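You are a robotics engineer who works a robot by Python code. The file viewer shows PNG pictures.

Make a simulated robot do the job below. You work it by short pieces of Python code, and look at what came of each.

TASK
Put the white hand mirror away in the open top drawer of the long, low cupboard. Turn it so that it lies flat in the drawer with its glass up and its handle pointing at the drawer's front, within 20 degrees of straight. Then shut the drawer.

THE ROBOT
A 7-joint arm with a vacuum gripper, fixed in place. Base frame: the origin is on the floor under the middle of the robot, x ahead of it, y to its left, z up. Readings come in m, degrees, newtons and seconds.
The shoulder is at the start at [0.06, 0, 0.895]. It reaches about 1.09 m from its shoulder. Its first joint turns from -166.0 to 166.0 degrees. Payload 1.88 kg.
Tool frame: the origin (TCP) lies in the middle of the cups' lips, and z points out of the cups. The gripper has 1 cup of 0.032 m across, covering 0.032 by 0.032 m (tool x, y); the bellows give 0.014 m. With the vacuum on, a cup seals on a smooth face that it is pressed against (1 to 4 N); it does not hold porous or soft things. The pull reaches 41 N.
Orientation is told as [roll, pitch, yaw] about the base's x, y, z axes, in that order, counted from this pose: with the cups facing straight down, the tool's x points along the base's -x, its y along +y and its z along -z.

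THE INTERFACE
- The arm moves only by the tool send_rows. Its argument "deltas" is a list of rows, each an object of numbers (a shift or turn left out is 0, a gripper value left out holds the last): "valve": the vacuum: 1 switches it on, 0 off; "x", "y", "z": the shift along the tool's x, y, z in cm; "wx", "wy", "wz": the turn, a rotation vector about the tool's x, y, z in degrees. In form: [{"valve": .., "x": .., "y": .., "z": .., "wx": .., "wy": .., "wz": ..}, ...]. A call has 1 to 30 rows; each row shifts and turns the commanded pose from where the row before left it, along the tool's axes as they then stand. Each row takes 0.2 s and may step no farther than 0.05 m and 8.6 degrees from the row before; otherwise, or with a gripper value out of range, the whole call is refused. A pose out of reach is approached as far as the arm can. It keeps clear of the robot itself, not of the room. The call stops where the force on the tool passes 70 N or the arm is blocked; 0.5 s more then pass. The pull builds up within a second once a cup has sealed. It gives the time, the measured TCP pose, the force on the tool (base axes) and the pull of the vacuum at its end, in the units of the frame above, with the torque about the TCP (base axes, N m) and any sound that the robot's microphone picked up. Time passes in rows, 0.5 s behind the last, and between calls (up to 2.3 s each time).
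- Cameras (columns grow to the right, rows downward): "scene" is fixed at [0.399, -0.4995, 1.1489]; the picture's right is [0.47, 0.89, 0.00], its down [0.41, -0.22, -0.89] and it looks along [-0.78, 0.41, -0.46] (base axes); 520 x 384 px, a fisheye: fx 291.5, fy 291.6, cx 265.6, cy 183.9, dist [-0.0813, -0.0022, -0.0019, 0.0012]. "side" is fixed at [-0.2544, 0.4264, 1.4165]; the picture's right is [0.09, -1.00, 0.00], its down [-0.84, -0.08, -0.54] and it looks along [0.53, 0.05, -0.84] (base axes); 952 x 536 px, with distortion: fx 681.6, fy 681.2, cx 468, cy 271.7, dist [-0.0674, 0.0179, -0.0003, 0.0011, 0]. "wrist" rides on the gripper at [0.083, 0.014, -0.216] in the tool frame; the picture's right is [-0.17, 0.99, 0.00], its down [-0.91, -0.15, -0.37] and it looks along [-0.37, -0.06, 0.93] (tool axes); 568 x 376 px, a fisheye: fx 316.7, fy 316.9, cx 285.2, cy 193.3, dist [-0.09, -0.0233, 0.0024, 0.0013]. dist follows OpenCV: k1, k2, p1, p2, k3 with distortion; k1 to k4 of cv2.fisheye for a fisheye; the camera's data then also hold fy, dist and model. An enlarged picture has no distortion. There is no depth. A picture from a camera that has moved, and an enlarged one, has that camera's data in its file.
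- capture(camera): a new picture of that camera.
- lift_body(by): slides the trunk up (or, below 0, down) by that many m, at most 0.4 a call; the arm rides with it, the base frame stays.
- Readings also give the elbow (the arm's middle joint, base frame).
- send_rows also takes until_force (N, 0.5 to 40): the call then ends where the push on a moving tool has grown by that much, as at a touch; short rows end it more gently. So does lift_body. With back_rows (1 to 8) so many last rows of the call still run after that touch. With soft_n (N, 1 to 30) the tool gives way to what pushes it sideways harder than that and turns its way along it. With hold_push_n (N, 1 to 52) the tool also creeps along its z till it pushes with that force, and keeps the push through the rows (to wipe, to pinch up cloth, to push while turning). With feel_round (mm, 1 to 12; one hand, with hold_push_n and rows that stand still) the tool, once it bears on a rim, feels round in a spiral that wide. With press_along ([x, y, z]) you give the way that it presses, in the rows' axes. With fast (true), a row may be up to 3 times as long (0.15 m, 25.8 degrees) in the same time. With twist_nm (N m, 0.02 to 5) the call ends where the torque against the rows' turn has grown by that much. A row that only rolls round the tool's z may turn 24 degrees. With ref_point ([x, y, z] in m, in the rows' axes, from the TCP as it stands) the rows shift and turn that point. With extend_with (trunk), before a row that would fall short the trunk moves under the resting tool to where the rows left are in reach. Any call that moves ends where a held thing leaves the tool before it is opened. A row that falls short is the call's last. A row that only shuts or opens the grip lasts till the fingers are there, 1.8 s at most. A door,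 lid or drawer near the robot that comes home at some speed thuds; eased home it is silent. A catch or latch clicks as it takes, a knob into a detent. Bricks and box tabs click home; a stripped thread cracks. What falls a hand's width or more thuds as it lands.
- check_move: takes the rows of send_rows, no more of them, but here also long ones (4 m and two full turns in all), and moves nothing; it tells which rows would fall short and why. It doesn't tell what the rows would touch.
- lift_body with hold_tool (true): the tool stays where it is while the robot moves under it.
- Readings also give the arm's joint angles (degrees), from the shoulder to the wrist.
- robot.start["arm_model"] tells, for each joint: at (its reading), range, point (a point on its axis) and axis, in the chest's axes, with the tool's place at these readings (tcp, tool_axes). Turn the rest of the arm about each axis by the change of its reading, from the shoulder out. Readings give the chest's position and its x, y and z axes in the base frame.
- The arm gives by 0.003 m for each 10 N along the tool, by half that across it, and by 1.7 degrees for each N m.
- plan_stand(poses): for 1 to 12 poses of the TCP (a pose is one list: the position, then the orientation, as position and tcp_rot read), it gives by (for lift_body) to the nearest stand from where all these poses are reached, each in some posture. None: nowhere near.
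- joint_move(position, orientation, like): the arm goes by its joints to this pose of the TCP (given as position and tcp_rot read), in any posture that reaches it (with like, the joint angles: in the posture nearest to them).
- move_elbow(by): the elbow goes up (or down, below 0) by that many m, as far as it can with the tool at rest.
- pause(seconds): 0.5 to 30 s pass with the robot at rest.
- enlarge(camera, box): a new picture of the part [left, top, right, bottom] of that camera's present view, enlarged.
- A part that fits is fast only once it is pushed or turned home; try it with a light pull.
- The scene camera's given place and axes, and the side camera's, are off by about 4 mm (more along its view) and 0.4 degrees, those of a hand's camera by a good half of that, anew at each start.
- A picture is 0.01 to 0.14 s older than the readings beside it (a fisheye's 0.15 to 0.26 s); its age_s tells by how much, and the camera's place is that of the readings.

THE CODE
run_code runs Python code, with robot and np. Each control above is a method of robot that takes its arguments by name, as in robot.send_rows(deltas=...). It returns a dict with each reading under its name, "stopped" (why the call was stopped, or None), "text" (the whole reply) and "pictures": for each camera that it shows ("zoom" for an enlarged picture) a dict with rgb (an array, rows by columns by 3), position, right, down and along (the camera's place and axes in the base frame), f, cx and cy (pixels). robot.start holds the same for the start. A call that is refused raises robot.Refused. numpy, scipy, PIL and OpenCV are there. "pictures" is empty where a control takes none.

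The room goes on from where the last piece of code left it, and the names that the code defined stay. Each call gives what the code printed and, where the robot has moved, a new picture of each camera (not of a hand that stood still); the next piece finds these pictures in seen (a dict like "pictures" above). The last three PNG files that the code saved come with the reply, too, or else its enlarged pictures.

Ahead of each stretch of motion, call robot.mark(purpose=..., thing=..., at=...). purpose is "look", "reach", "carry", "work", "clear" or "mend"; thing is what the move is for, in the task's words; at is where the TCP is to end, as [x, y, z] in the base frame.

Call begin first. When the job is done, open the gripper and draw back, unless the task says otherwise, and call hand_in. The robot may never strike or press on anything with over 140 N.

Request:
begin()

```text
The code runs in /workdir/runs/start0.
clock: 0.0
position: [0.2213, 0.4482, 0.8028]
tcp_rot: [-0.2, 0.0, 0.1]
contact_force: [-0.1, 0.1, -1.0]
torque: [0.02, -0.01, -0.02]
pull: 0.1
joint angles: [-70.2, -0.1, 25.3, 92.9, -20.2, 72.8, 49.9]
elbow: [0.1032, 0.1137, 1.2563]
trunk travel left (down, up): [-0.338, 0.252]
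chest position: [-0.0002, 0.002, 0.8942]
chest axes: [[1.0, 0.0, 0.0001], [0.0, 1.0, -0.0011], [-0.0001, 0.0011, 1.0]]
at 0 s; pictures: scene, wrist, side
```

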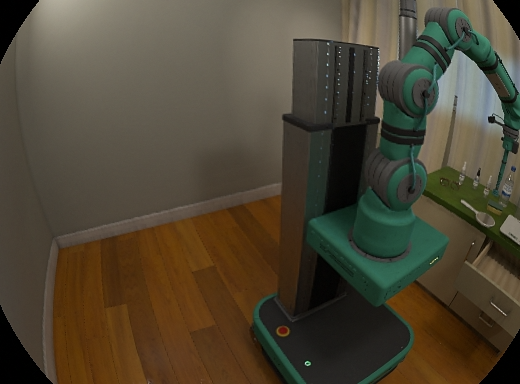

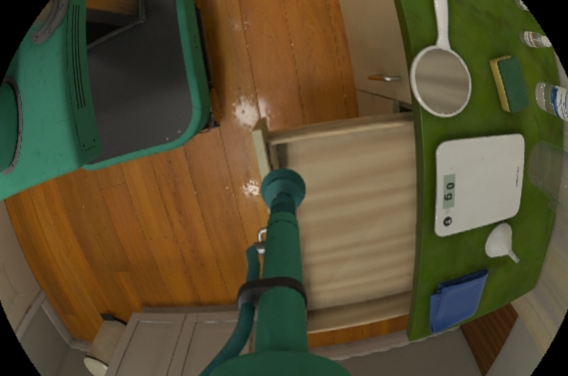

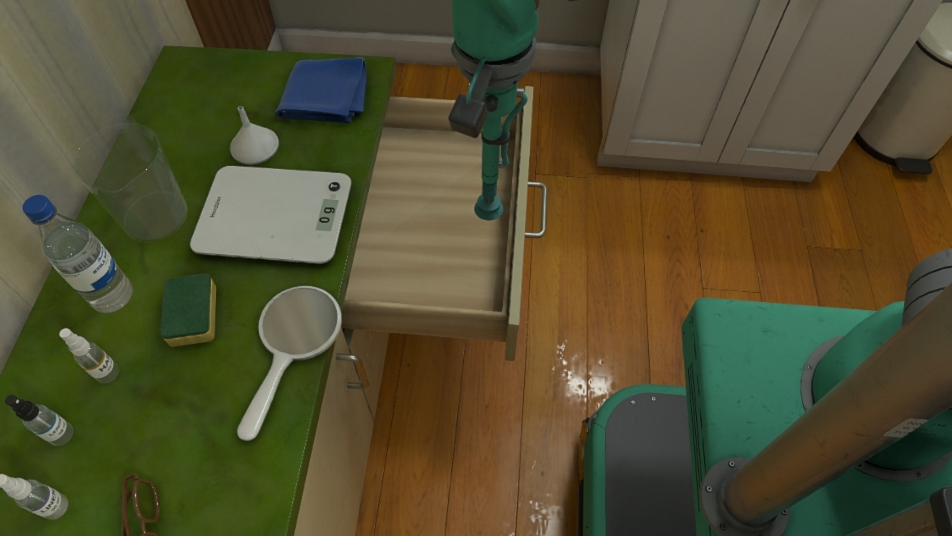

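```python
s=robot.start
print({k:v for k,v in s.items() if k!='pictures'})
for c,p in s['pictures'].items():
    print(c,{k:v for k,v in p.items() if k!='rgb'})
z1=robot.enlarge(camera='side',box=[210,260,390,460])
z2=robot.enlarge(camera='wrist',box=[380,0,500,130])
z3=robot.enlarge(camera='side',box=[320,60,580,380])
for z in (z1,z2,z3):
    print(z['text']); print({k:(v if k!='rgb' else v.shape) for k,v in z['pictures']['zoom'].items()})
```

```text
{'stopped': None, 'text': 'clock: 0.0\nposition: [0.2213, 0.4482, 0.8028]\ntcp_rot: [-0.2, 0.0, 0.1]\ncontact_force: [-0.1, 0.1, -1.0]\ntorque: [0.02, -0.01, -0.02]\npull: 0.1\njoint angles: [-70.2, -0.1, 25.3, 92.9, -20.2, 72.8, 49.9]\nelbow: [0.1032, 0.1137, 1.2563]\ntrunk travel left (down, up): [-0.338, 0.252]\nchest position: [-0.0002, 0.002, 0.8942]\nchest axes: [[1.0, 0.0, 0.0001], [0.0, 1.0, -0.0011], [-0.0001, 0.0011, 1.0]]', 'clock': 0.0, 'position': [0.2213, 0.4482, 0.8028], 'tcp_rot': [-0.2, 0.0, 0.1], 'contact_force': [-0.1, 0.1, -1.0], 'torque': [0.02, -0.01, -0.02], 'pull': 0.1, 'joint angles': [-70.2, -0.1, 25.3, 92.9, -20.2, 72.8, 49.9], 'elbow': [0.1032, 0.1137, 1.2563], 'trunk travel left (down, up)': [-0.338, 0.252], 'chest position': [-0.0002, 0.002, 0.8942], 'chest axes': [[1.0, 0.0, 0.0001], [0.0, 1.0, -0.0011], [-0.0001, 0.0011, 1.0]], 'arm_model': {'at': [-70.16, -0.11, 25.35, 92.9, -20.24, 72.82, 49.93], 'range': [[-164.0, 164.0], [-84.0, 118.0], [-26.0, 95.0], [2.0, 147.0], [-164.0, 164.0], [-164.0, 164.0], [-172.0, 172.0]], 'point': [[0.0601, -0.0008, -0.1724], [0.0601, -0.001, 0.0006], [0.06, -0.0015, 0.1988], [0.1009, 0.1114, 0.3615], [0.1438, 0.2305, 0.3387], [0.2216, 0.4464, 0.2163], [0.2216, 0.4465, 0.1463]], 'axis': [[-0.0001, 0.0011, -1.0], [-0.9407, 0.3393, 0.0005], [-0.9407, 0.3393, 0.0005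], [-0.9407, 0.3393, 0.0005], [0.2992, 0.83, -0.4708], [-0.6626, 0.5582, -0.4994], [-0.0003, 0.0011, -1.0]], 'slides': [False, False, False, False, False, False, False], 'tcp': [0.2215, 0.4467, -0.0897], 'tool_axes': [[-1.0, 0.0003, 0.0003], [0.0003, 1.0, 0.0011], [-0.0003, 0.0011, -1.0]]}}
scene {'position': array([ 0.399 , -0.4995,  1.1489]), 'right': array([0.4651, 0.8853, 0.    ]), 'down': array([ 0.4097, -0.2153, -0.8864]), 'along': array([-0.7847,  0.4123, -0.4628]), 'f': 291.5, 'cx': 265.6, 'cy': 183.9, 'fy': 291.6, 'dist': array([-0.0813, -0.0022, -0.0019,  0.0012]), 'model': 'fisheye', 'age_s': 0.218}
wrist {'position': array([0.1389, 0.4633, 1.0174]), 'right': array([ 1.664e-01,  9.860e-01, -4.000e-04]), 'down': array([ 0.9137, -0.154 ,  0.376 ]), 'along': array([ 0.3706, -0.0629, -0.9266]), 'f': 316.7, 'cx': 285.2, 'cy': 193.3, 'fy': 316.9, 'dist': array([-0.09  , -0.0233,  0.0024,  0.0013]), 'model': 'fisheye', 'age_s': 0.188}
side {'position': array([-0.2544,  0.4264,  1.4165]), 'right': array([ 0.0912, -0.9958,  0.    ]), 'down': array([-0.8405, -0.077 , -0.5363]), 'along': array([ 0.534 ,  0.0489, -0.8441]), 'f': 681.6, 'cx': 468.0, 'cy': 271.7, 'fy': 681.2, 'dist': array([-0.0674,  0.0179, -0.0003,  0.0011,  0.    ]), 'model': 'radial', 'age_s': 0.052}
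2.64 times; it has an f, cx and cy of its own
{'position': array([-0.2544,  0.4264,  1.4165]), 'right': array([ 0.0912, -0.9958,  0.    ]), 'down': array([-0.8405, -0.077 , -0.5363]), 'along': array([ 0.534 ,  0.0489, -0.8441]), 'f': 1800.4, 'cx': 925.4, 'cy': 31.0, 'age_s': 0.052, 'rgb': (537, 952, 3)}
1.92 times; it has an f, cx and cy of its own
{'position': array([0.1389, 0.4633, 1.0174]), 'right': array([ 1.664e-01,  9.860e-01, -4.000e-04]), 'down': array([ 0.9137, -0.154 ,  0.376 ]), 'along': array([ 0.3706, -0.0629, -0.9266]), 'f': 608.1, 'cx': -193.3, 'cy': 690.5, 'age_s': 0.188, 'rgb': (568, 568, 3)}
1.66 times; it has an f, cx and cy of its own
{'position': array([-0.2544,  0.4264,  1.4165]), 'right': array([ 0.0912, -0.9958,  0.    ]), 'down': array([-0.8405, -0.077 , -0.5363]), 'along': array([ 0.534 ,  0.0489, -0.8441]), 'f': 1133.1, 'cx': 506.5, 'cy': 355.5, 'age_s': 0.052, 'rgb': (537, 952, 3)}
at 0 s; pictures: 002_zoom.png, 003_zoom.png, 004_zoom.png
```

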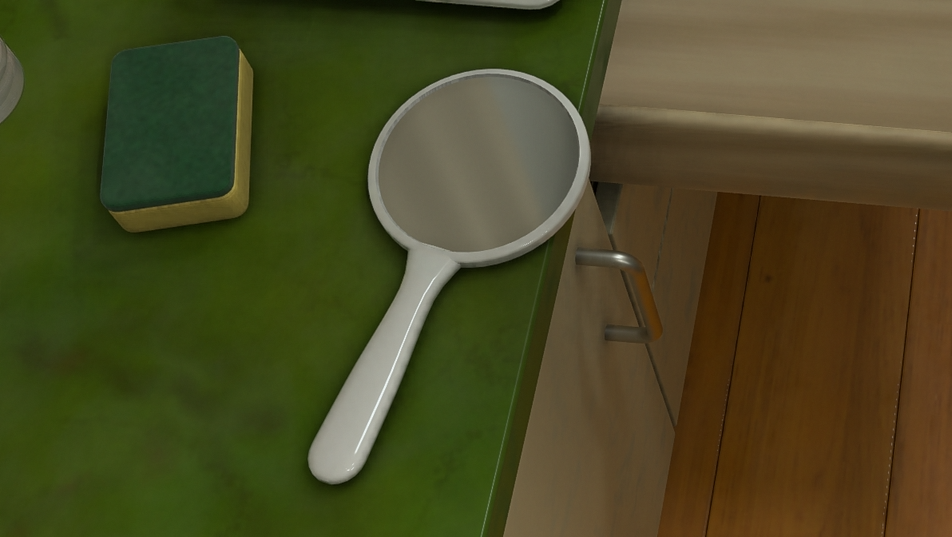

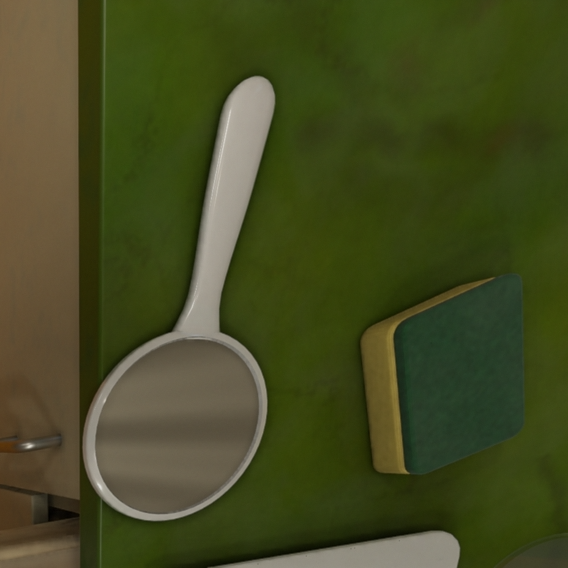

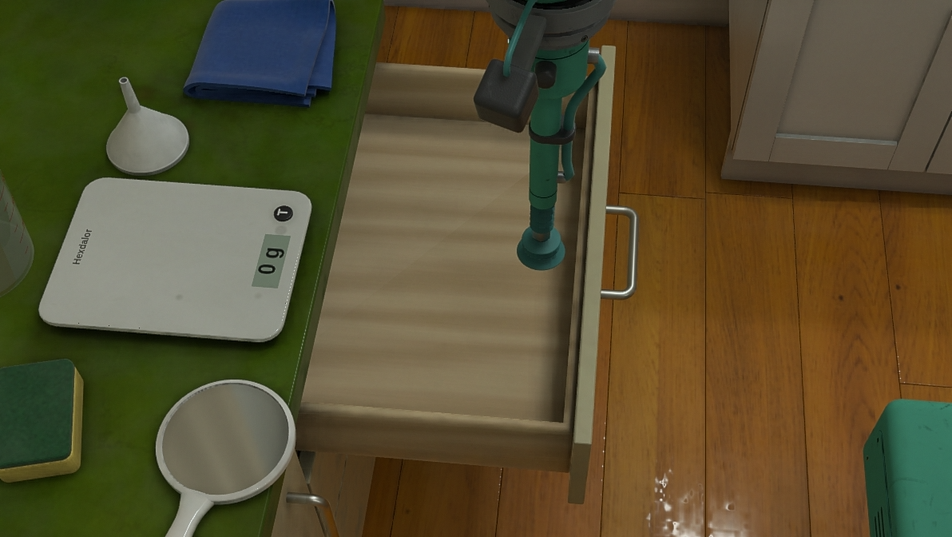

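```python
import cv2
from PIL import Image, ImageDraw
from scipy.spatial.transform import Rotation as Rot
def ray(p,u,v):
    fy=p.get('fy',p['f'])
    K=np.array([[p['f'],0,p['cx']],[0,fy,p['cy']],[0,0,1.]])
    pt=np.array([[[u,v]]],float)
    m=p.get('model')
    if m=='fisheye': xy=cv2.fisheye.undistortPoints(pt,K,np.array(p['dist'],float))[0,0]
    elif m=='radial': xy=cv2.undistortPoints(pt,K,np.array(p['dist'],float))[0,0]
    else: xy=np.array([(u-p['cx'])/p['f'],(v-p['cy'])/fy])
    d=np.array(p['right'])*xy[0]+np.array(p['down'])*xy[1]+np.array(p['along'])
    return np.array(p['position'],float),d/np.linalg.norm(d)
def proj(p,X):
    X=np.atleast_2d(X)-np.array(p['position'])
    c=np.stack([X@p['right'],X@p['down'],X@p['along']],1)
    fy=p.get('fy',p['f'])
    K=np.array([[p['f'],0,p['cx']],[0,fy,p['cy']],[0,0,1.]])
    m=p.get('model')
    if m=='fisheye': return cv2.fisheye.projectPoints(c[:,None,:],np.zeros(3),np.zeros(3),K,np.array(p['dist'],float))[0][:,0]
    if m=='radial': return cv2.projectPoints(c[:,None,:],np.zeros(3),np.zeros(3),K,np.array(p['dist'],float))[0][:,0]
    return np.stack([c[:,0]/c[:,2]*p['f']+p['cx'],c[:,1]/c[:,2]*fy+p['cy']],1)
def tri(*rs):
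    A=np.zeros((3,3));b=np.zeros(3)
    for o,d in rs:
        M=np.eye(3)-np.outer(d,d);A+=M;b+=M@o
    X=np.linalg.solve(A,b)
    return X,[float(np.linalg.norm(np.cross(X-o,d))) for o,d in rs]
def onz(r,z):
    o,d=r; return o+d*(z-o[2])/d[2]
np.set_printoptions(precision=4,suppress=True)
Z1=z1['pictures']['zoom'];Z2=z2['pictures']['zoom'];Z3=z3['pictures']['zoom']
print('glass',tri(ray(Z1,479,162),ray(Z2,178,427)))
print('tip',tri(ray(Z1,329,478),ray(Z2,258,78)))
print('neck',tri(ray(Z1,434,251),ray(Z2,197,334)))
w1=robot.enlarge(camera='wrist',box=[235,100,425,230])
w2=robot.enlarge(camera='wrist',box=[235,210,435,350])
s1=robot.enlarge(camera='scene',box=[420,170,520,350])
for z in (w1,w2,s1):
    print(z['text']); print({k:(v if k!='rgb' else v.shape) for k,v in z['pictures']['zoom'].items()})
```

```text
glass (array([0.1682, 0.6996, 0.5895]), [0.0015259211599223381, 0.0015259211599225])
tip (array([-0.0025,  0.7341,  0.5853]), [0.0017680968804070782, 0.0017680968804068933])
neck (array([0.1168, 0.711 , 0.5862]), [0.00045244841002220086, 0.0004524484100223259])
2.66 times; it has an f, cx and cy of its own
{'position': array([0.1389, 0.4633, 1.0174]), 'right': array([ 0.1664,  0.986 , -0.0004]), 'down': array([ 0.9137, -0.154 ,  0.376 ]), 'along': array([ 0.3706, -0.0629, -0.9266]), 'f': 844.0, 'cx': 140.6, 'cy': 372.4, 'age_s': 0.188, 'rgb': (568, 568, 3)}
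2.27 times; it has an f, cx and cy of its own
{'position': array([0.1389, 0.4633, 1.0174]), 'right': array([ 0.1664,  0.986 , -0.0004]), 'down': array([ 0.9137, -0.154 ,  0.376 ]), 'along': array([ 0.3706, -0.0629, -0.9266]), 'f': 718.7, 'cx': 129.7, 'cy': 35.9, 'age_s': 0.188, 'rgb': (568, 568, 3)}
0.80 times; it has an f, cx and cy of its own
{'position': array([ 0.399 , -0.4995,  1.1489]), 'right': array([0.4651, 0.8853, 0.    ]), 'down': array([ 0.4097, -0.2153, -0.8864]), 'along': array([-0.7847,  0.4123, -0.4628]), 'f': 234.2, 'cx': 17.4, 'cy': 17.4, 'age_s': 0.218, 'rgb': (520, 520, 3)}
at 0 s; pictures: 005_zoom.png, 006_zoom.png, 007_zoom.png
```

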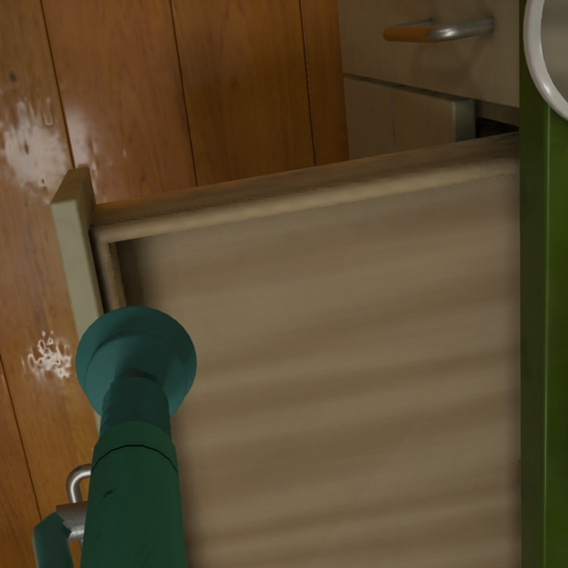

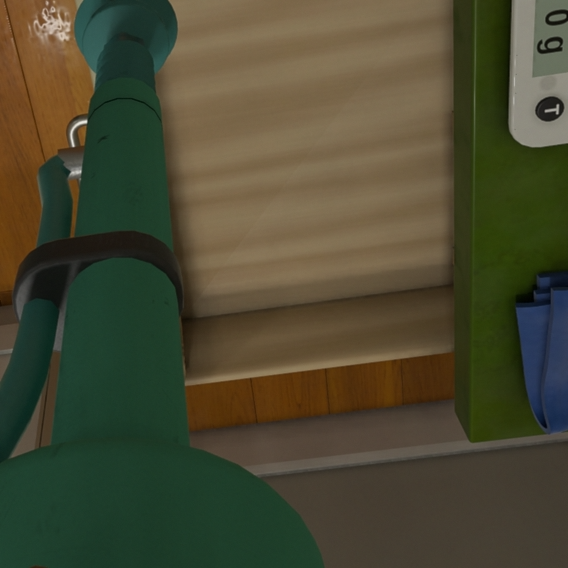

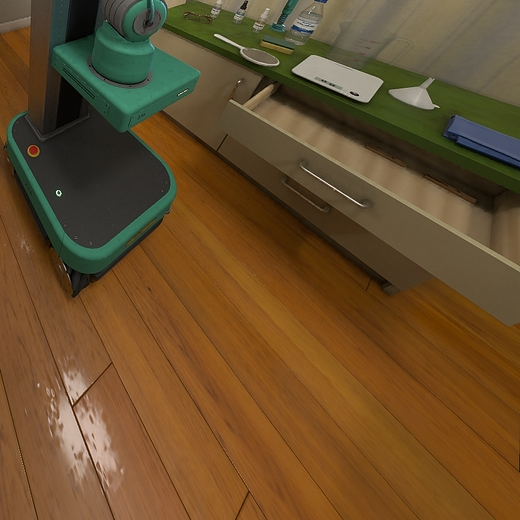

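```python
W1=w1['pictures']['zoom'];W2=w2['pictures']['zoom'];S1=s1['pictures']['zoom']
a=robot.enlarge(camera='side',box=[440,270,560,370])
b=robot.enlarge(camera='side',box=[370,70,560,150])
c=robot.enlarge(camera='scene',box=[450,230,510,300])
for z in (a,b,c):
    print(z['text']); print({k:(v if k!='rgb' else v.shape) for k,v in z['pictures']['zoom'].items()})
A=a['pictures']['zoom'];B=b['pictures']['zoom'];C=c['pictures']['zoom']
```

```text
5.35 times; it has an f, cx and cy of its own
{'position': array([-0.2544,  0.4264,  1.4165]), 'right': array([ 0.0912, -0.9958,  0.    ]), 'down': array([-0.8405, -0.077 , -0.5363]), 'along': array([ 0.534 ,  0.0489, -0.8441]), 'f': 3648.0, 'cx': 304.3, 'cy': 9.0, 'age_s': 0.052, 'rgb': (537, 952, 3)}
4.97 times; it has an f, cx and cy of its own
{'position': array([-0.2544,  0.4264,  1.4165]), 'right': array([ 0.0912, -0.9958,  0.    ]), 'down': array([-0.8405, -0.077 , -0.5363]), 'along': array([ 0.534 ,  0.0489, -0.8441]), 'f': 3390.5, 'cx': 491.6, 'cy': 1077.3, 'age_s': 0.052, 'rgb': (537, 952, 3)}
2.63 times; it has an f, cx and cy of its own
{'position': array([ 0.399 , -0.4995,  1.1489]), 'right': array([0.4651, 0.8853, 0.    ]), 'down': array([ 0.4097, -0.2153, -0.8864]), 'along': array([-0.7847,  0.4123, -0.4628]), 'f': 766.3, 'cx': -598.7, 'cy': -80.5, 'age_s': 0.218, 'rgb': (520, 520, 3)}
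at 0 s; pictures: 008_zoom.png, 009_zoom.png, 010_zoom.png
```

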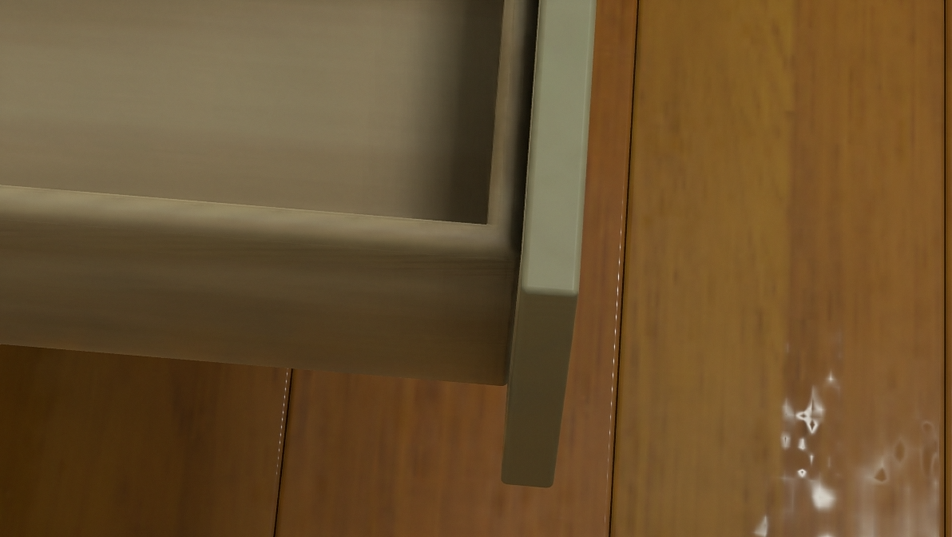

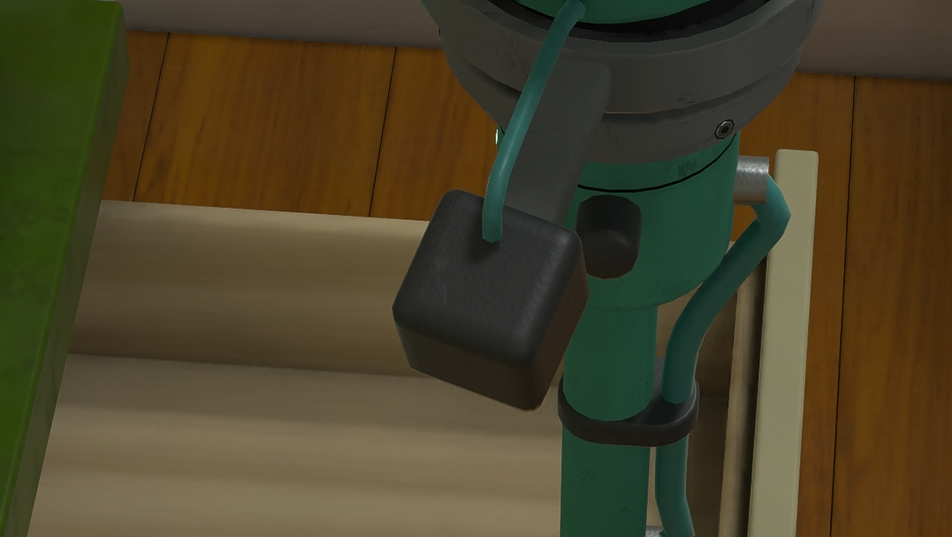

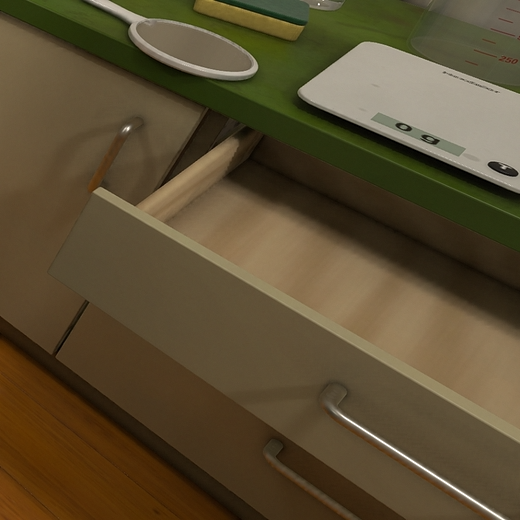

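```python
P0=s['pictures']
print('front top outer',tri(ray(A,579,293),ray(C,93,191),ray(W1,51,204)))
print('front top inner',tri(ray(A,522,290),ray(C,101,187),ray(W1,76,199)))
print('front bottom outer',tri(ray(A,553,487),ray(C,48,272),ray(W1,69,169)))
print('box inner corner',tri(ray(A,487,224),ray(W1,108,242)))
print('glass',tri(ray(Z1,479,162),ray(Z2,178,427),ray(C,193,46)))
print('glass',tri(ray(Z1,479,162),ray(C,193,46)))
print('T',tri(ray(Z3,283,213),ray(W2,549,109),ray(C,503,169)))
print('handle foot near',tri(ray(Z3,601,294),ray(C,335,391)))
for z in (0.54,0.55,0.56):
    print(z,'far front outer',onz(ray(B,818,152),z),'near',onz(ray(A,579,293),z))
d=robot.enlarge(camera='scene',box=[480,270,520,340])
e=robot.enlarge(camera='side',box=[480,160,580,260])
f=robot.enlarge(camera='scene',box=[455,190,505,240])
for z in (d,e,f):
    print(z['text']); print({k:(v if k!='rgb' else v.shape) for k,v in z['pictures']['zoom'].items()})
D=d['pictures']['zoom'];E=e['pictures']['zoom'];F=f['pictures']['zoom']
```

```text
front top outer (array([0.2223, 0.3965, 0.5334]), [0.0031905075200720813, 0.003598310970777497, 0.0011097514553977336])
front top inner (array([0.2225, 0.4116, 0.5322]), [0.0030048343607319197, 0.004148318439087831, 0.0013735649780600597])
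front bottom outer (array([0.2221, 0.3971, 0.4098]), [0.0038670732426877015, 0.004887220474724103, 0.0019553894402836])
box inner corner (array([0.2559, 0.4218, 0.5022]), [0.0011617270937138938, 0.0011617270937139845])
glass (array([0.1735, 0.7046, 0.5798]), [0.0031699271765934164, 0.004401461938227266, 0.0048958556196694765])
glass (array([0.1759, 0.7034, 0.5792]), [0.0033243833767248026, 0.0033243833767246903])
T (array([0.41  , 0.7008, 0.5891]), [0.0028113406277410482, 0.0020612542353082705, 0.002289098807223458])
handle foot near (array([0.4197, 0.393 , 0.4847]), [0.00232622635561978, 0.002326226355619721])
0.54 far front outer [0.7156 0.3938 0.54  ] near [0.216  0.3947 0.54  ]
0.55 far front outer [0.7045 0.3942 0.55  ] near [0.2106 0.395  0.55  ]
0.56 far front outer [0.6935 0.3945 0.56  ] near [0.2053 0.3954 0.56  ]
1.03 times; it has an f, cx and cy of its own
{'position': array([ 0.399 , -0.4995,  1.1489]), 'right': array([0.4651, 0.8853, 0.    ]), 'down': array([ 0.4097, -0.2153, -0.8864]), 'along': array([-0.7847,  0.4123, -0.4628]), 'f': 301.2, 'cx': -126.0, 'cy': -126.0, 'age_s': 0.218, 'rgb': (520, 520, 3)}
5.35 times; it has an f, cx and cy of its own
{'position': array([-0.2544,  0.4264,  1.4165]), 'right': array([ 0.0912, -0.9958,  0.    ]), 'down': array([-0.8405, -0.077 , -0.5363]), 'along': array([ 0.534 ,  0.0489, -0.8441]), 'f': 3644.9, 'cx': 143.5, 'cy': 599.3, 'age_s': 0.052, 'rgb': (537, 952, 3)}
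4.05 times; it has an f, cx and cy of its own
{'position': array([ 0.399 , -0.4995,  1.1489]), 'right': array([0.4651, 0.8853, 0.    ]), 'down': array([ 0.4097, -0.2153, -0.8864]), 'along': array([-0.7847,  0.4123, -0.4628]), 'f': 1180.5, 'cx': -945.6, 'cy': 73.0, 'age_s': 0.218, 'rgb': (520, 520, 3)}
at 0 s; pictures: 011_zoom.png, 012_zoom.png, 013_zoom.png
```

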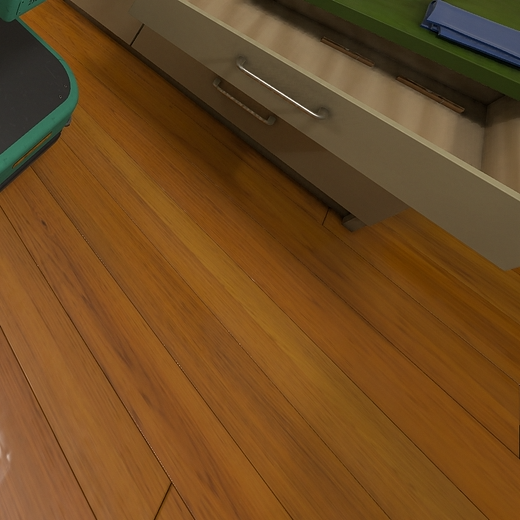

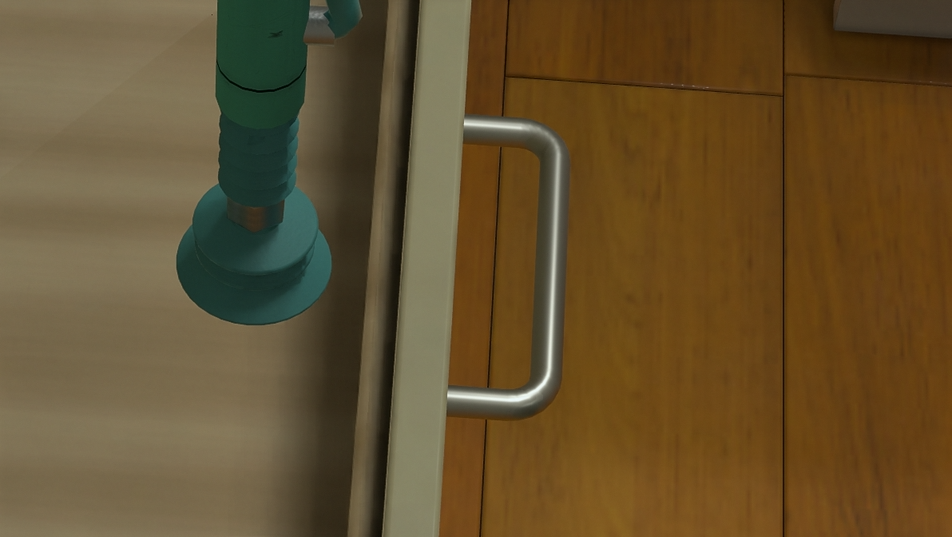

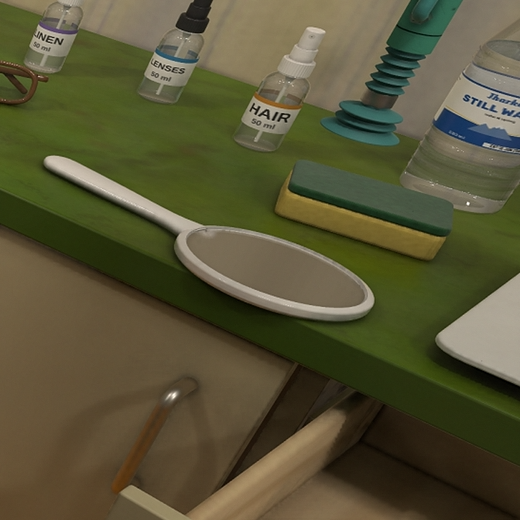

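```python
tcp0=np.array(s['position'])
print('tcp proj',proj(E,tcp0),proj(F,tcp0),proj(W1,tcp0))
def big(p,box,k,name,marks=[]):
    im=Image.fromarray(np.asarray(p['rgb']).astype(np.uint8)).crop(box).resize(((box[2]-box[0])*k,(box[3]-box[1])*k),Image.BICUBIC)
    dr=ImageDraw.Draw(im)
    for (u,v) in marks:
        x=(u+.5-box[0])*k;y=(v+.5-box[1])*k
        dr.ellipse([x-2,y-2,x+2,y+2],outline=(255,0,0))
    im.save(name)
g=robot.enlarge(camera='scene',box=[472,230,508,266])
h=robot.enlarge(camera='scene',box=[495,240,520,280])
i_=robot.enlarge(camera='wrist',box=[425,125,535,245])
for z in (g,h,i_):
    print(z['text']); print({k:(v if k!='rgb' else v.shape) for k,v in z['pictures']['zoom'].items()})
G=g['pictures']['zoom'];H=h['pictures']['zoom'];I=i_['pictures']['zoom']
```

```text
tcp proj [[245.6902 258.0729]] [[347.7555 124.1965]] [[136.6009 361.1314]]
4.55 times; it has an f, cx and cy of its own
{'position': array([ 0.399 , -0.4995,  1.1489]), 'right': array([0.4651, 0.8853, 0.    ]), 'down': array([ 0.4097, -0.2153, -0.8864]), 'along': array([-0.7847,  0.4123, -0.4628]), 'f': 1325.9, 'cx': -1235.5, 'cy': -175.4, 'age_s': 0.218, 'rgb': (520, 520, 3)}
4.50 times; it has an f, cx and cy of its own
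{'position': array([ 0.399 , -0.4995,  1.1489]), 'right': array([0.4651, 0.8853, 0.    ]), 'down': array([ 0.4097, -0.2153, -0.8864]), 'along': array([-0.7847,  0.4123, -0.4628]), 'f': 1311.4, 'cx': -1491.8, 'cy': -302.3, 'age_s': 0.218, 'rgb': (520, 520, 3)}
2.50 times; it has an f, cx and cy of its own
{'position': array([0.1389, 0.4633, 1.0174]), 'right': array([ 0.1664,  0.986 , -0.0004]), 'down': array([ 0.9137, -0.154 ,  0.376 ]), 'along': array([ 0.3706, -0.0629, -0.9266]), 'f': 792.9, 'cx': -383.5, 'cy': 317.2, 'age_s': 0.188, 'rgb': (568, 568, 3)}
at 0 s; pictures: 014_zoom.png, 015_zoom.png, 016_zoom.png
```

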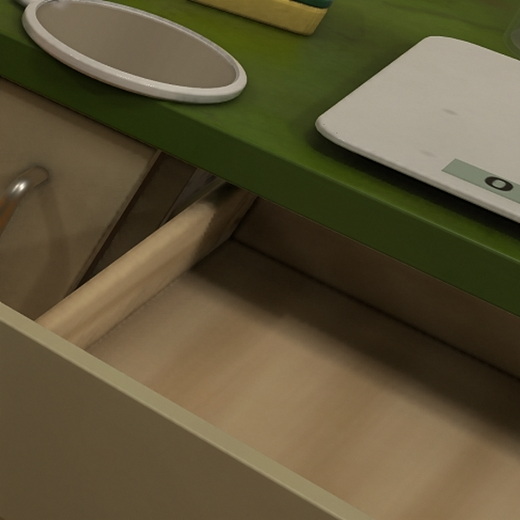

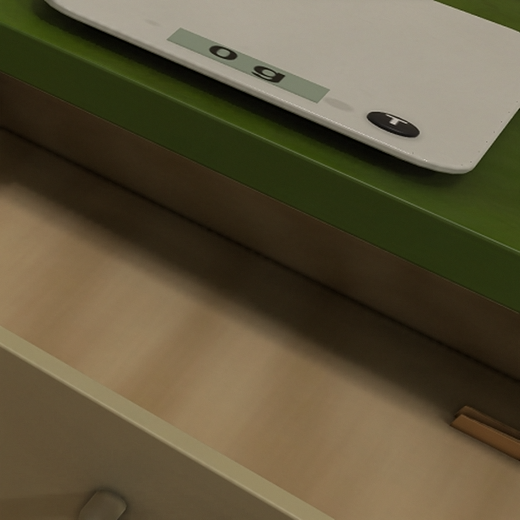

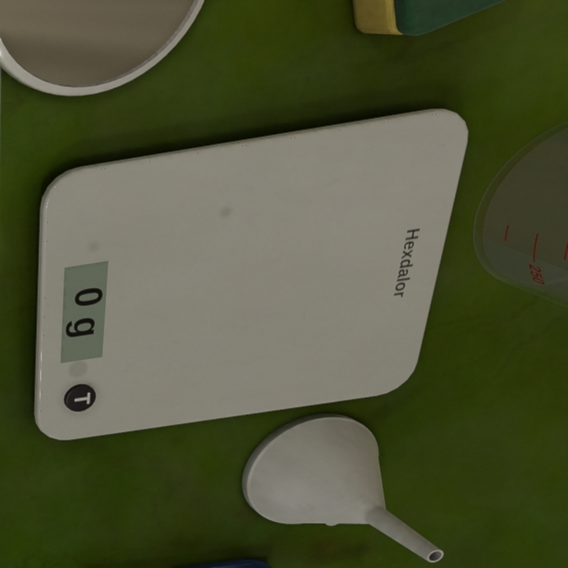

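```python
j=robot.enlarge(camera='scene',box=[505,262,520,300])
k_=robot.enlarge(camera='side',box=[185,100,365,270])
l=robot.enlarge(camera='scene',box=[490,285,515,315])
for z in (j,k_,l):
    print(z['text']); print({k:(v if k!='rgb' else v.shape) for k,v in z['pictures']['zoom'].items()})
J=j['pictures']['zoom'];K_=k_['pictures']['zoom'];L=l['pictures']['zoom']
```

```text
5.19 times; it has an f, cx and cy of its own
{'position': array([ 0.399 , -0.4995,  1.1489]), 'right': array([0.4651, 0.8853, 0.    ]), 'down': array([ 0.4097, -0.2153, -0.8864]), 'along': array([-0.7847,  0.4123, -0.4628]), 'f': 1514.2, 'cx': -1936.9, 'cy': -616.4, 'age_s': 0.218, 'rgb': (520, 520, 3)}
3.10 times; it has an f, cx and cy of its own
{'position': array([-0.2544,  0.4264,  1.4165]), 'right': array([ 0.0912, -0.9958,  0.    ]), 'down': array([-0.8405, -0.077 , -0.5363]), 'along': array([ 0.534 ,  0.0489, -0.8441]), 'f': 2116.0, 'cx': 1082.9, 'cy': 541.9, 'age_s': 0.052, 'rgb': (537, 952, 3)}
3.94 times; it has an f, cx and cy of its own
{'position': array([ 0.399 , -0.4995,  1.1489]), 'right': array([0.4651, 0.8853, 0.    ]), 'down': array([ 0.4097, -0.2153, -0.8864]), 'along': array([-0.7847,  0.4123, -0.4628]), 'f': 1149.0, 'cx': -1338.2, 'cy': -529.6, 'age_s': 0.218, 'rgb': (520, 520, 3)}
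at 0 s; pictures: 017_zoom.png, 018_zoom.png, 019_zoom.png
```

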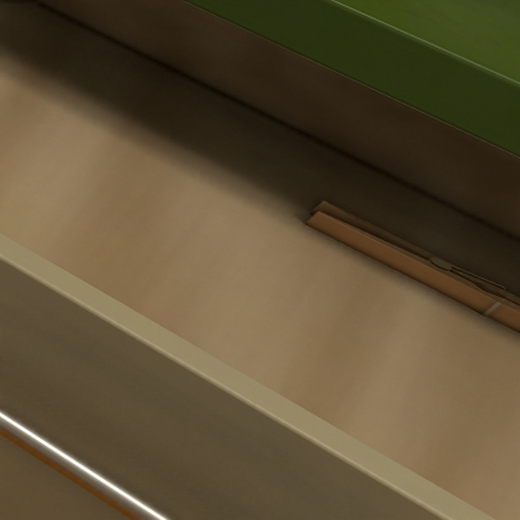

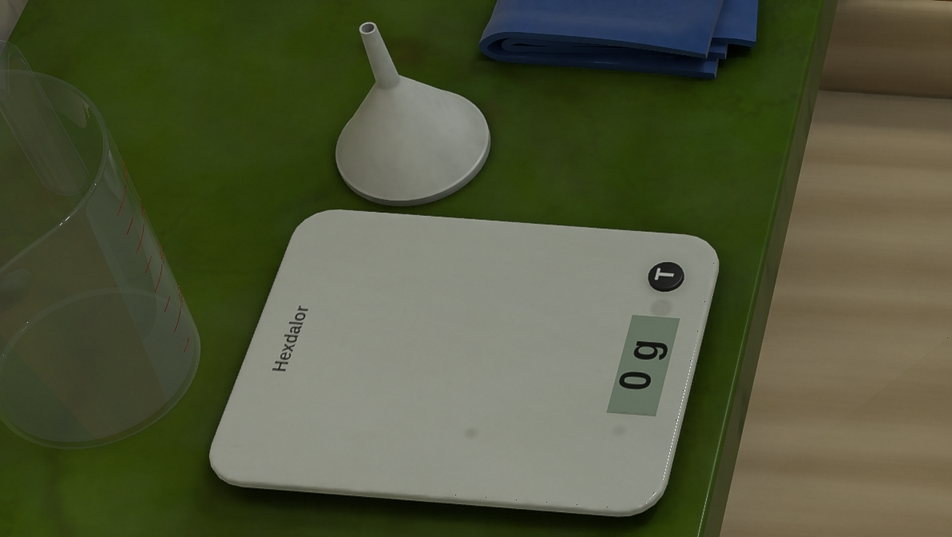

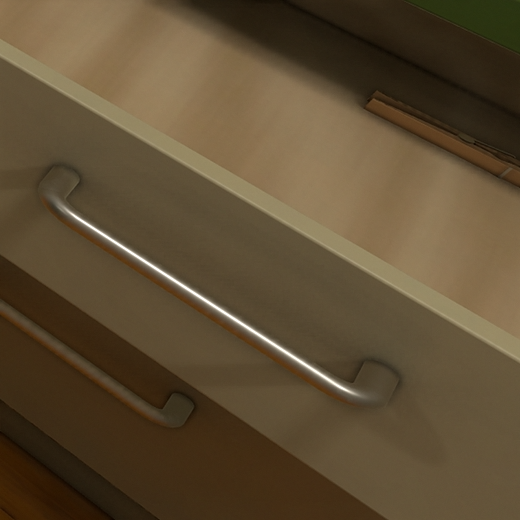

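```python
from scipy.optimize import least_squares
def camname(p):
    pos=np.array(p['position'])
    if np.linalg.norm(pos-P0['side']['position'])<1e-3: return 'side'
    if np.linalg.norm(pos-P0['scene']['position'])<1e-3: return 'scene'
    return 'wrist'
def corr(p,par):
    n=camname(p); x=par[n]
    M=np.stack([p['right'],p['down'],p['along']],1)
    U,_,Vt=np.linalg.svd(M);M=U@Vt
    q=dict(p); q['position']=np.array(p['position'])+M@x[:3]
    M2=M@Rot.from_rotvec(x[3:]).as_matrix()
    q['right'],q['down'],q['along']=M2.T
    return q
obs={
'fto':[(A,579,293),(C,93,191),(W1,51,204),(F,121,491)],
'fti':[(A,522,290),(C,101,187),(W1,76,199),(F,131,485)],
'fbo':[(A,553,487),(C,48,272),(W1,69,169)],
'boxc':[(A,487,224),(W1,108,242)],
'T':[(K_,665,275),(I,81,398),(H,394,122)],
'd1':[(K_,607,412),(I,108,261),(H,181,28)],
'd2':[(K_,656,416),(I,65,267),(H,167,41)],
'd3':[(K_,680,318),(I,61,363),(H,318,102)],
'd4':[(K_,633,315),(I,103,357),(H,330,89)],
'spot':[(K_,471,433),(I,225,212),(G,450,112)],
'fun':[(K_,368,28),(I,435,556),(S1,433,79)],
'ctr':[(B,122,2),(W2,472,442)],
}
tc=[(E,254,261),(F,360,131),(W1,136,363)]
names=['side','scene','wrist']
def unpack(x): return {n:x[6*i:6*i+6] for i,n in enumerate(names)}
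def res(x):
    par=unpack(x);r=[]
    for n in names:
        sc=1 if n!='wrist' else .6
        r+=list(par[n][:3]/(np.array([.003,.003,.005])*sc))+list(par[n][3:]/np.radians(.3*sc))
    for kk,o in obs.items():
        rs=[ray(corr(p,par),u,v) for p,u,v in o]
        X,_=tri(*rs)
        for oo,dd in rs: r+=list(np.cross(X-oo,dd)/.0006)
    for p,u,v in tc:
        oo,dd=ray(corr(p,par),u,v); r+=list(np.cross(tcp0-oo,dd)/.0008)
    return np.array(r)
sol=least_squares(res,np.zeros(18),x_scale=.003,diff_step=None)
PAR=unpack(sol.x);print(sol.cost,PAR)
def R_(p,u,v): return ray(corr(p,PAR),u,v)
for kk,o in obs.items(): print(kk,*tri(*[R_(*t) for t in o]))
print('glass',tri(R_(Z1,479,162),R_(Z2,178,427),R_(F,276,268)))
print('tip',tri(R_(Z1,329,478),R_(Z2,258,78),R_(F,44,161)))
print('neck',tri(R_(Z1,434,251),R_(Z2,197,334)))
```

```text
6.632653945529018 {'side': array([ 0.0015,  0.0003,  0.0021,  0.0017, -0.004 , -0.0028]), 'scene': array([-0.0014, -0.001 ,  0.0012,  0.0031, -0.0026, -0.0009]), 'wrist': array([ 0.0004, -0.0007,  0.0013,  0.0005, -0.0021,  0.001 ])}
fto [0.2195 0.3973 0.537 ] [0.00015578116599096036, 0.00042622495304766054, 0.00046572041282001605, 0.0002193245892436625]
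fti [0.2197 0.4122 0.5356] [0.0003883583069041482, 0.0003072808063528258, 0.0003749636232161656, 0.00034757848338226344]
fbo [0.2195 0.3977 0.4136] [0.0003873653534101611, 0.0005744514335171384, 0.0005287566505479339]
boxc [0.2525 0.4234 0.5121] [6.850647638431795e-05, 6.850647638426652e-05]
T [0.4048 0.6995 0.5944] [0.0003740524289120032, 0.00030521237091566924, 0.000247774348500203]
d1 [0.3204 0.7111 0.5923] [0.00010673849237073787, 7.9891920819564e-05, 9.830784421607203e-05]
d2 [0.3204 0.6875 0.5918] [0.0002444614047040469, 0.0002793243011186515, 9.668211165850173e-05]
d3 [0.3797 0.6872 0.5933] [0.00017796621925317946, 0.00020903028826439553, 5.534704451998526e-05]
d4 [0.3798 0.7111 0.5927] [0.00016984644551736668, 0.00046505224074641047, 0.0002986502173523835]
spot [0.3026 0.7731 0.5916] [0.000246302670707695, 0.0003360332246030359, 0.00011805179437365754]
fun [0.4963 0.8589 0.6597] [0.0004762466454705802, 0.00042972556335056064, 0.00028785340398214865]
ctr [0.7292 0.6573 0.5789] [0.00021870099032762706, 0.00021870099032777113]
glass (array([0.1709, 0.7028, 0.5839]), [0.000750605876937393, 0.001818373355281486, 0.0018732128644068594])
tip (array([-0.0025,  0.7364,  0.579 ]), [0.0017691926974769939, 0.0022593239095539575, 0.002055077192015536])
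neck (array([0.1173, 0.7119, 0.5849]), [0.0008272152403955927, 0.0008272152403956766])
at 0 s; pictures: none, as the robot has not moved
```

```python
def onx(r,x):
    o,d=r; return o+d*(x-o[0])/d[0]
def ony(r,y):
    o,d=r; return o+d*(y-o[1])/d[1]
# glass outline
pts=[(Z1,379,176),(Z1,492,74),(Z1,580,150),(Z1,468,251),(Z1,404,112),(Z1,550,218),
     (Z2,96,445),(Z2,200,338),(Z2,259,405),(Z2,155,513),
     (F,188,240),(F,366,297),(F,222,229),(F,332,308)]
def rc(x):
    return [np.linalg.norm(onz(R_(*t),x[2])[:2]-x[:2])-x[3] for t in pts]
so=least_squares(rc,[.17,.70,.585,.045]);print(so.x,np.array(so.fun))
gc=so.x[:3]
for t in [(Z1,328,484),(Z2,259,76),(F,42,162),(Z1,494,69),(Z1,368,176),(Z1,590,155),(Z2,153,521),(Z2,83,446),(Z2,267,403)]:
    X=onz(R_(*t),gc[2]-0.002); print(X,np.linalg.norm(X[:2]-gc[:2]),np.degrees(np.arctan2(*(X-gc)[[1,0]])))
print('counter edge')
for t in [(Z1,606,0),(Z1,482,535),(B,5,520),(Z2,104,5),(Z2,102,560),(W2,474,20),(H,260,130),(G,300,165)]:
    print(onz(R_(*t),0.578))
# far wall / floor line
def line2(p,a,b,q,c):
    o,d1=R_(p,*a);_,d2=R_(p,*b);n=np.cross(d1,d2)
    o2,d=R_(q,*c); return o2+d*((o-o2)@n)/(d@n)
print('floor far',line2(B,(70,354),(410,377),W2,(300,306)),line2(B,(70,354),(410,377),W2,(440,287)))
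print('wall top far',line2(B,(105,201),(425,221),W2,(300,371)))
print('back near corner',onx(R_(G,233,238),0.2525))
for z in (0.43,0.44,0.45):
    print(z,'back line',onz(R_(G,233,238),z),onz(R_(H,260,254),z),onz(R_(J,300,130),z),'near line',onz(R_(G,110,328),z),'peg',onz(R_(J,308,224),z),'far corner',onz(R_(D,484,125),z), onz(R_(B,70,354),z))
print('box bottom near',onx(R_(A,504,385),0.2405))
print('handle',tri(R_(E,540,392),R_(L,56,207)),tri(R_(E,549,140),R_(L,362,399)))
print('lower drawer front',tri(R_(W1,455,100),R_(C,88,301)))
for y in (0.66,0.67,0.68): print(ony(R_(G,159,152),y),ony(R_(W1,455,100),y),ony(R_(W1,345,73),y),ony(R_(W1,518,107),y))
```

```text
[0.1712 0.7016 0.5852 0.052 ] [-0.0002  0.0005  0.0003  0.0003  0.0007  0.0008 -0.0004  0.0008 -0.0004
 -0.0004 -0.0008  0.     -0.0007 -0.0005]
[-0.005   0.7339  0.5832] 0.17919254191562758 169.6166200512997
[-0.003   0.7368  0.5832] 0.17778006286921275 168.59046988818736
[0.0006 0.7195 0.5832] 0.17157734193428903 174.00084282425175
[0.2279 0.7072 0.5832] 0.05695394671225605 5.6322978511468085
[0.1575 0.758  0.5832] 0.05803467657239582 103.66969839319471
[0.1807 0.6452 0.5832] 0.05722774919618712 -80.43857222250152
[0.2272 0.6899 0.5832] 0.057134980376027995 -11.772082359876743
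[0.1704 0.6424 0.5832] 0.059184155386116384 -90.79434158855426
[0.1643 0.7591 0.5832] 0.0578873946907875 96.93083611810052
counter edge
[0.2811 0.6568 0.578 ]
[-0.0205  0.6574  0.578 ]
[0.4776 0.6567 0.578 ]
[-0.0486  0.6556  0.578 ]
[0.2497 0.6579 0.578 ]
[0.3401 0.6559 0.578 ]
[0.3707 0.6561 0.578 ]
[0.2754 0.647  0.578 ]
floor far [ 1.2356  0.6246 -0.1291] [1.074  0.8402 0.0379]
wall top far [0.6771 0.5258 0.5315]
back near corner [0.2525 0.7986 0.4271]
0.43 back line [0.2531 0.7934 0.43  ] [0.4004 0.7923 0.43  ] [0.475  0.7931 0.43  ] near line [0.2502 0.6085 0.43  ] peg [0.4914 0.7119 0.43  ] far corner [0.6903 0.7149 0.43  ] [0.6961 0.687  0.43  ]
0.44 back line [0.2551 0.7754 0.44  ] [0.4003 0.7743 0.44  ] [0.4739 0.7751 0.44  ] near line [0.2522 0.5931 0.44  ] peg [0.4901 0.6951 0.44  ] far corner [0.6863 0.698  0.44  ] [0.6864 0.6844 0.44  ]
0.45 back line [0.2571 0.7574 0.45  ] [0.4003 0.7564 0.45  ] [0.4728 0.7572 0.45  ] near line [0.2543 0.5777 0.45  ] peg [0.4888 0.6782 0.45  ] far corner [0.6822 0.6811 0.45  ] [0.6768 0.6817 0.45  ]
box bottom near [0.2405 0.4145 0.4365]
handle (array([0.4209, 0.3668, 0.4889]), [0.001228461075241792, 0.0012284610752418463]) (array([0.5241, 0.3682, 0.4892]), [0.00014621391353988048, 0.00014621391354009979])
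lower drawer front (array([0.2295, 0.7484, 0.137 ]), [0.02597662446603342, 0.025976624466033302])
[0.2174 0.66   0.5381] [0.2154 0.66   0.4318] [0.2129 0.66   0.1065] [0.2117 0.66   0.5327]
[0.2158 0.67   0.5329] [0.2193 0.67   0.4021] [0.2167 0.67   0.0602] [0.2154 0.67   0.508 ]
[0.2143 0.68   0.5276] [0.2232 0.68   0.3723] [0.2204 0.68   0.0138] [0.2191 0.68   0.4834]
at 0 s; pictures: none, as the robot has not moved
```

```python
from scipy.interpolate import PchipInterpolator, CubicSpline
from scipy.spatial.transform import Slerp
R0=np.diag([-1.,1,-1])
def Rof(rpy): return Rot.from_euler('xyz',rpy,degrees=True).as_matrix()@R0
def rpyof(R): return Rot.from_matrix(R@R0).as_euler('xyz',degrees=True)
def rows_from(poses):
    out=[]
    for (p0,Ra),(p1,Rb) in zip(poses[:-1],poses[1:]):
        d=Ra.T@(np.array(p1)-np.array(p0))*100; w=Rot.from_matrix(Ra.T@Rb).as_rotvec(degrees=True)
        out.append(dict(zip(['x','y','z','wx','wy','wz'],[round(float(v),4) for v in (*d,*w)])))
    return out
def bez(P,t):
    P=[np.array(p,float) for p in P]
    while len(P)>1: P=[a*(1-t)+b*t for a,b in zip(P[:-1],P[1:])]
    return P[0]
def ease(n,r=3):
    v=np.array([min(1,(i+1)/r,(n-i)/r) for i in range(n)]);return np.r_[0,np.cumsum(v)/v.sum()]
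def stat(rows):
    return len(rows),max(np.linalg.norm([r.get(k,0) for k in 'xyz']) for r in rows),max(np.linalg.norm([r.get(k,0) for k in ('wx','wy','wz')]) for r in rows)
def sample(fn,vmax=.035,wmax=7.,r=3,n=None):
    ts=np.linspace(0,1,401);ps=[fn(t) for t in ts]
    c=[np.hypot(np.linalg.norm(b[0]-a[0])/vmax,np.degrees(Rot.from_matrix(a[1].T@b[1]).magnitude())/wmax)+1e-9 for a,b in zip(ps[:-1],ps[1:])]
    S=np.r_[0,np.cumsum(c)]
    if n is None: n=int(np.ceil(S[-1]))+r-1
    return [fn(float(np.interp(e*S[-1],S,ts))) for e in ease(n,r)]
hd=np.radians(169.0);hv=np.array([np.cos(hd),np.sin(hd),0])
gp=gc+0.02*hv;print(gp)
p0=np.array(s['position']);r0=np.array(s['tcp_rot'])
pre=gp+[0,0,0.02]
path=sample(lambda t:(bez([p0,pre+[0.005,-0.02,0.15],pre+[0,0,0.07],pre],t),Rof([0,0,0])),vmax=.04)
rows=rows_from(path);print(stat(rows))
print(robot.check_move(deltas=rows)['text'])
for poses in ([[*gp,0,0,0],[0.38,0.6,0.45,0,0,101]],[[0.58,0.37,0.48,*rpyof(Rot.from_euler('x',90,degrees=True).as_matrix()@Rof([0,0,101]))],[0.58,0.665,0.48,*rpyof(Rot.from_euler('x',90,degrees=True).as_matrix()@Rof([0,0,101]))]]):
    print(robot.plan_stand(poses=[[float(v) for v in q] for q in poses])['text'])
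```

```text
[0.1516 0.7054 0.5852]
(12, np.float64(3.6431251501972866), np.float64(0.0))
every row is in reach
by: 0.0
by: -0.3
at 0 s; pictures: scene, wrist, side
```

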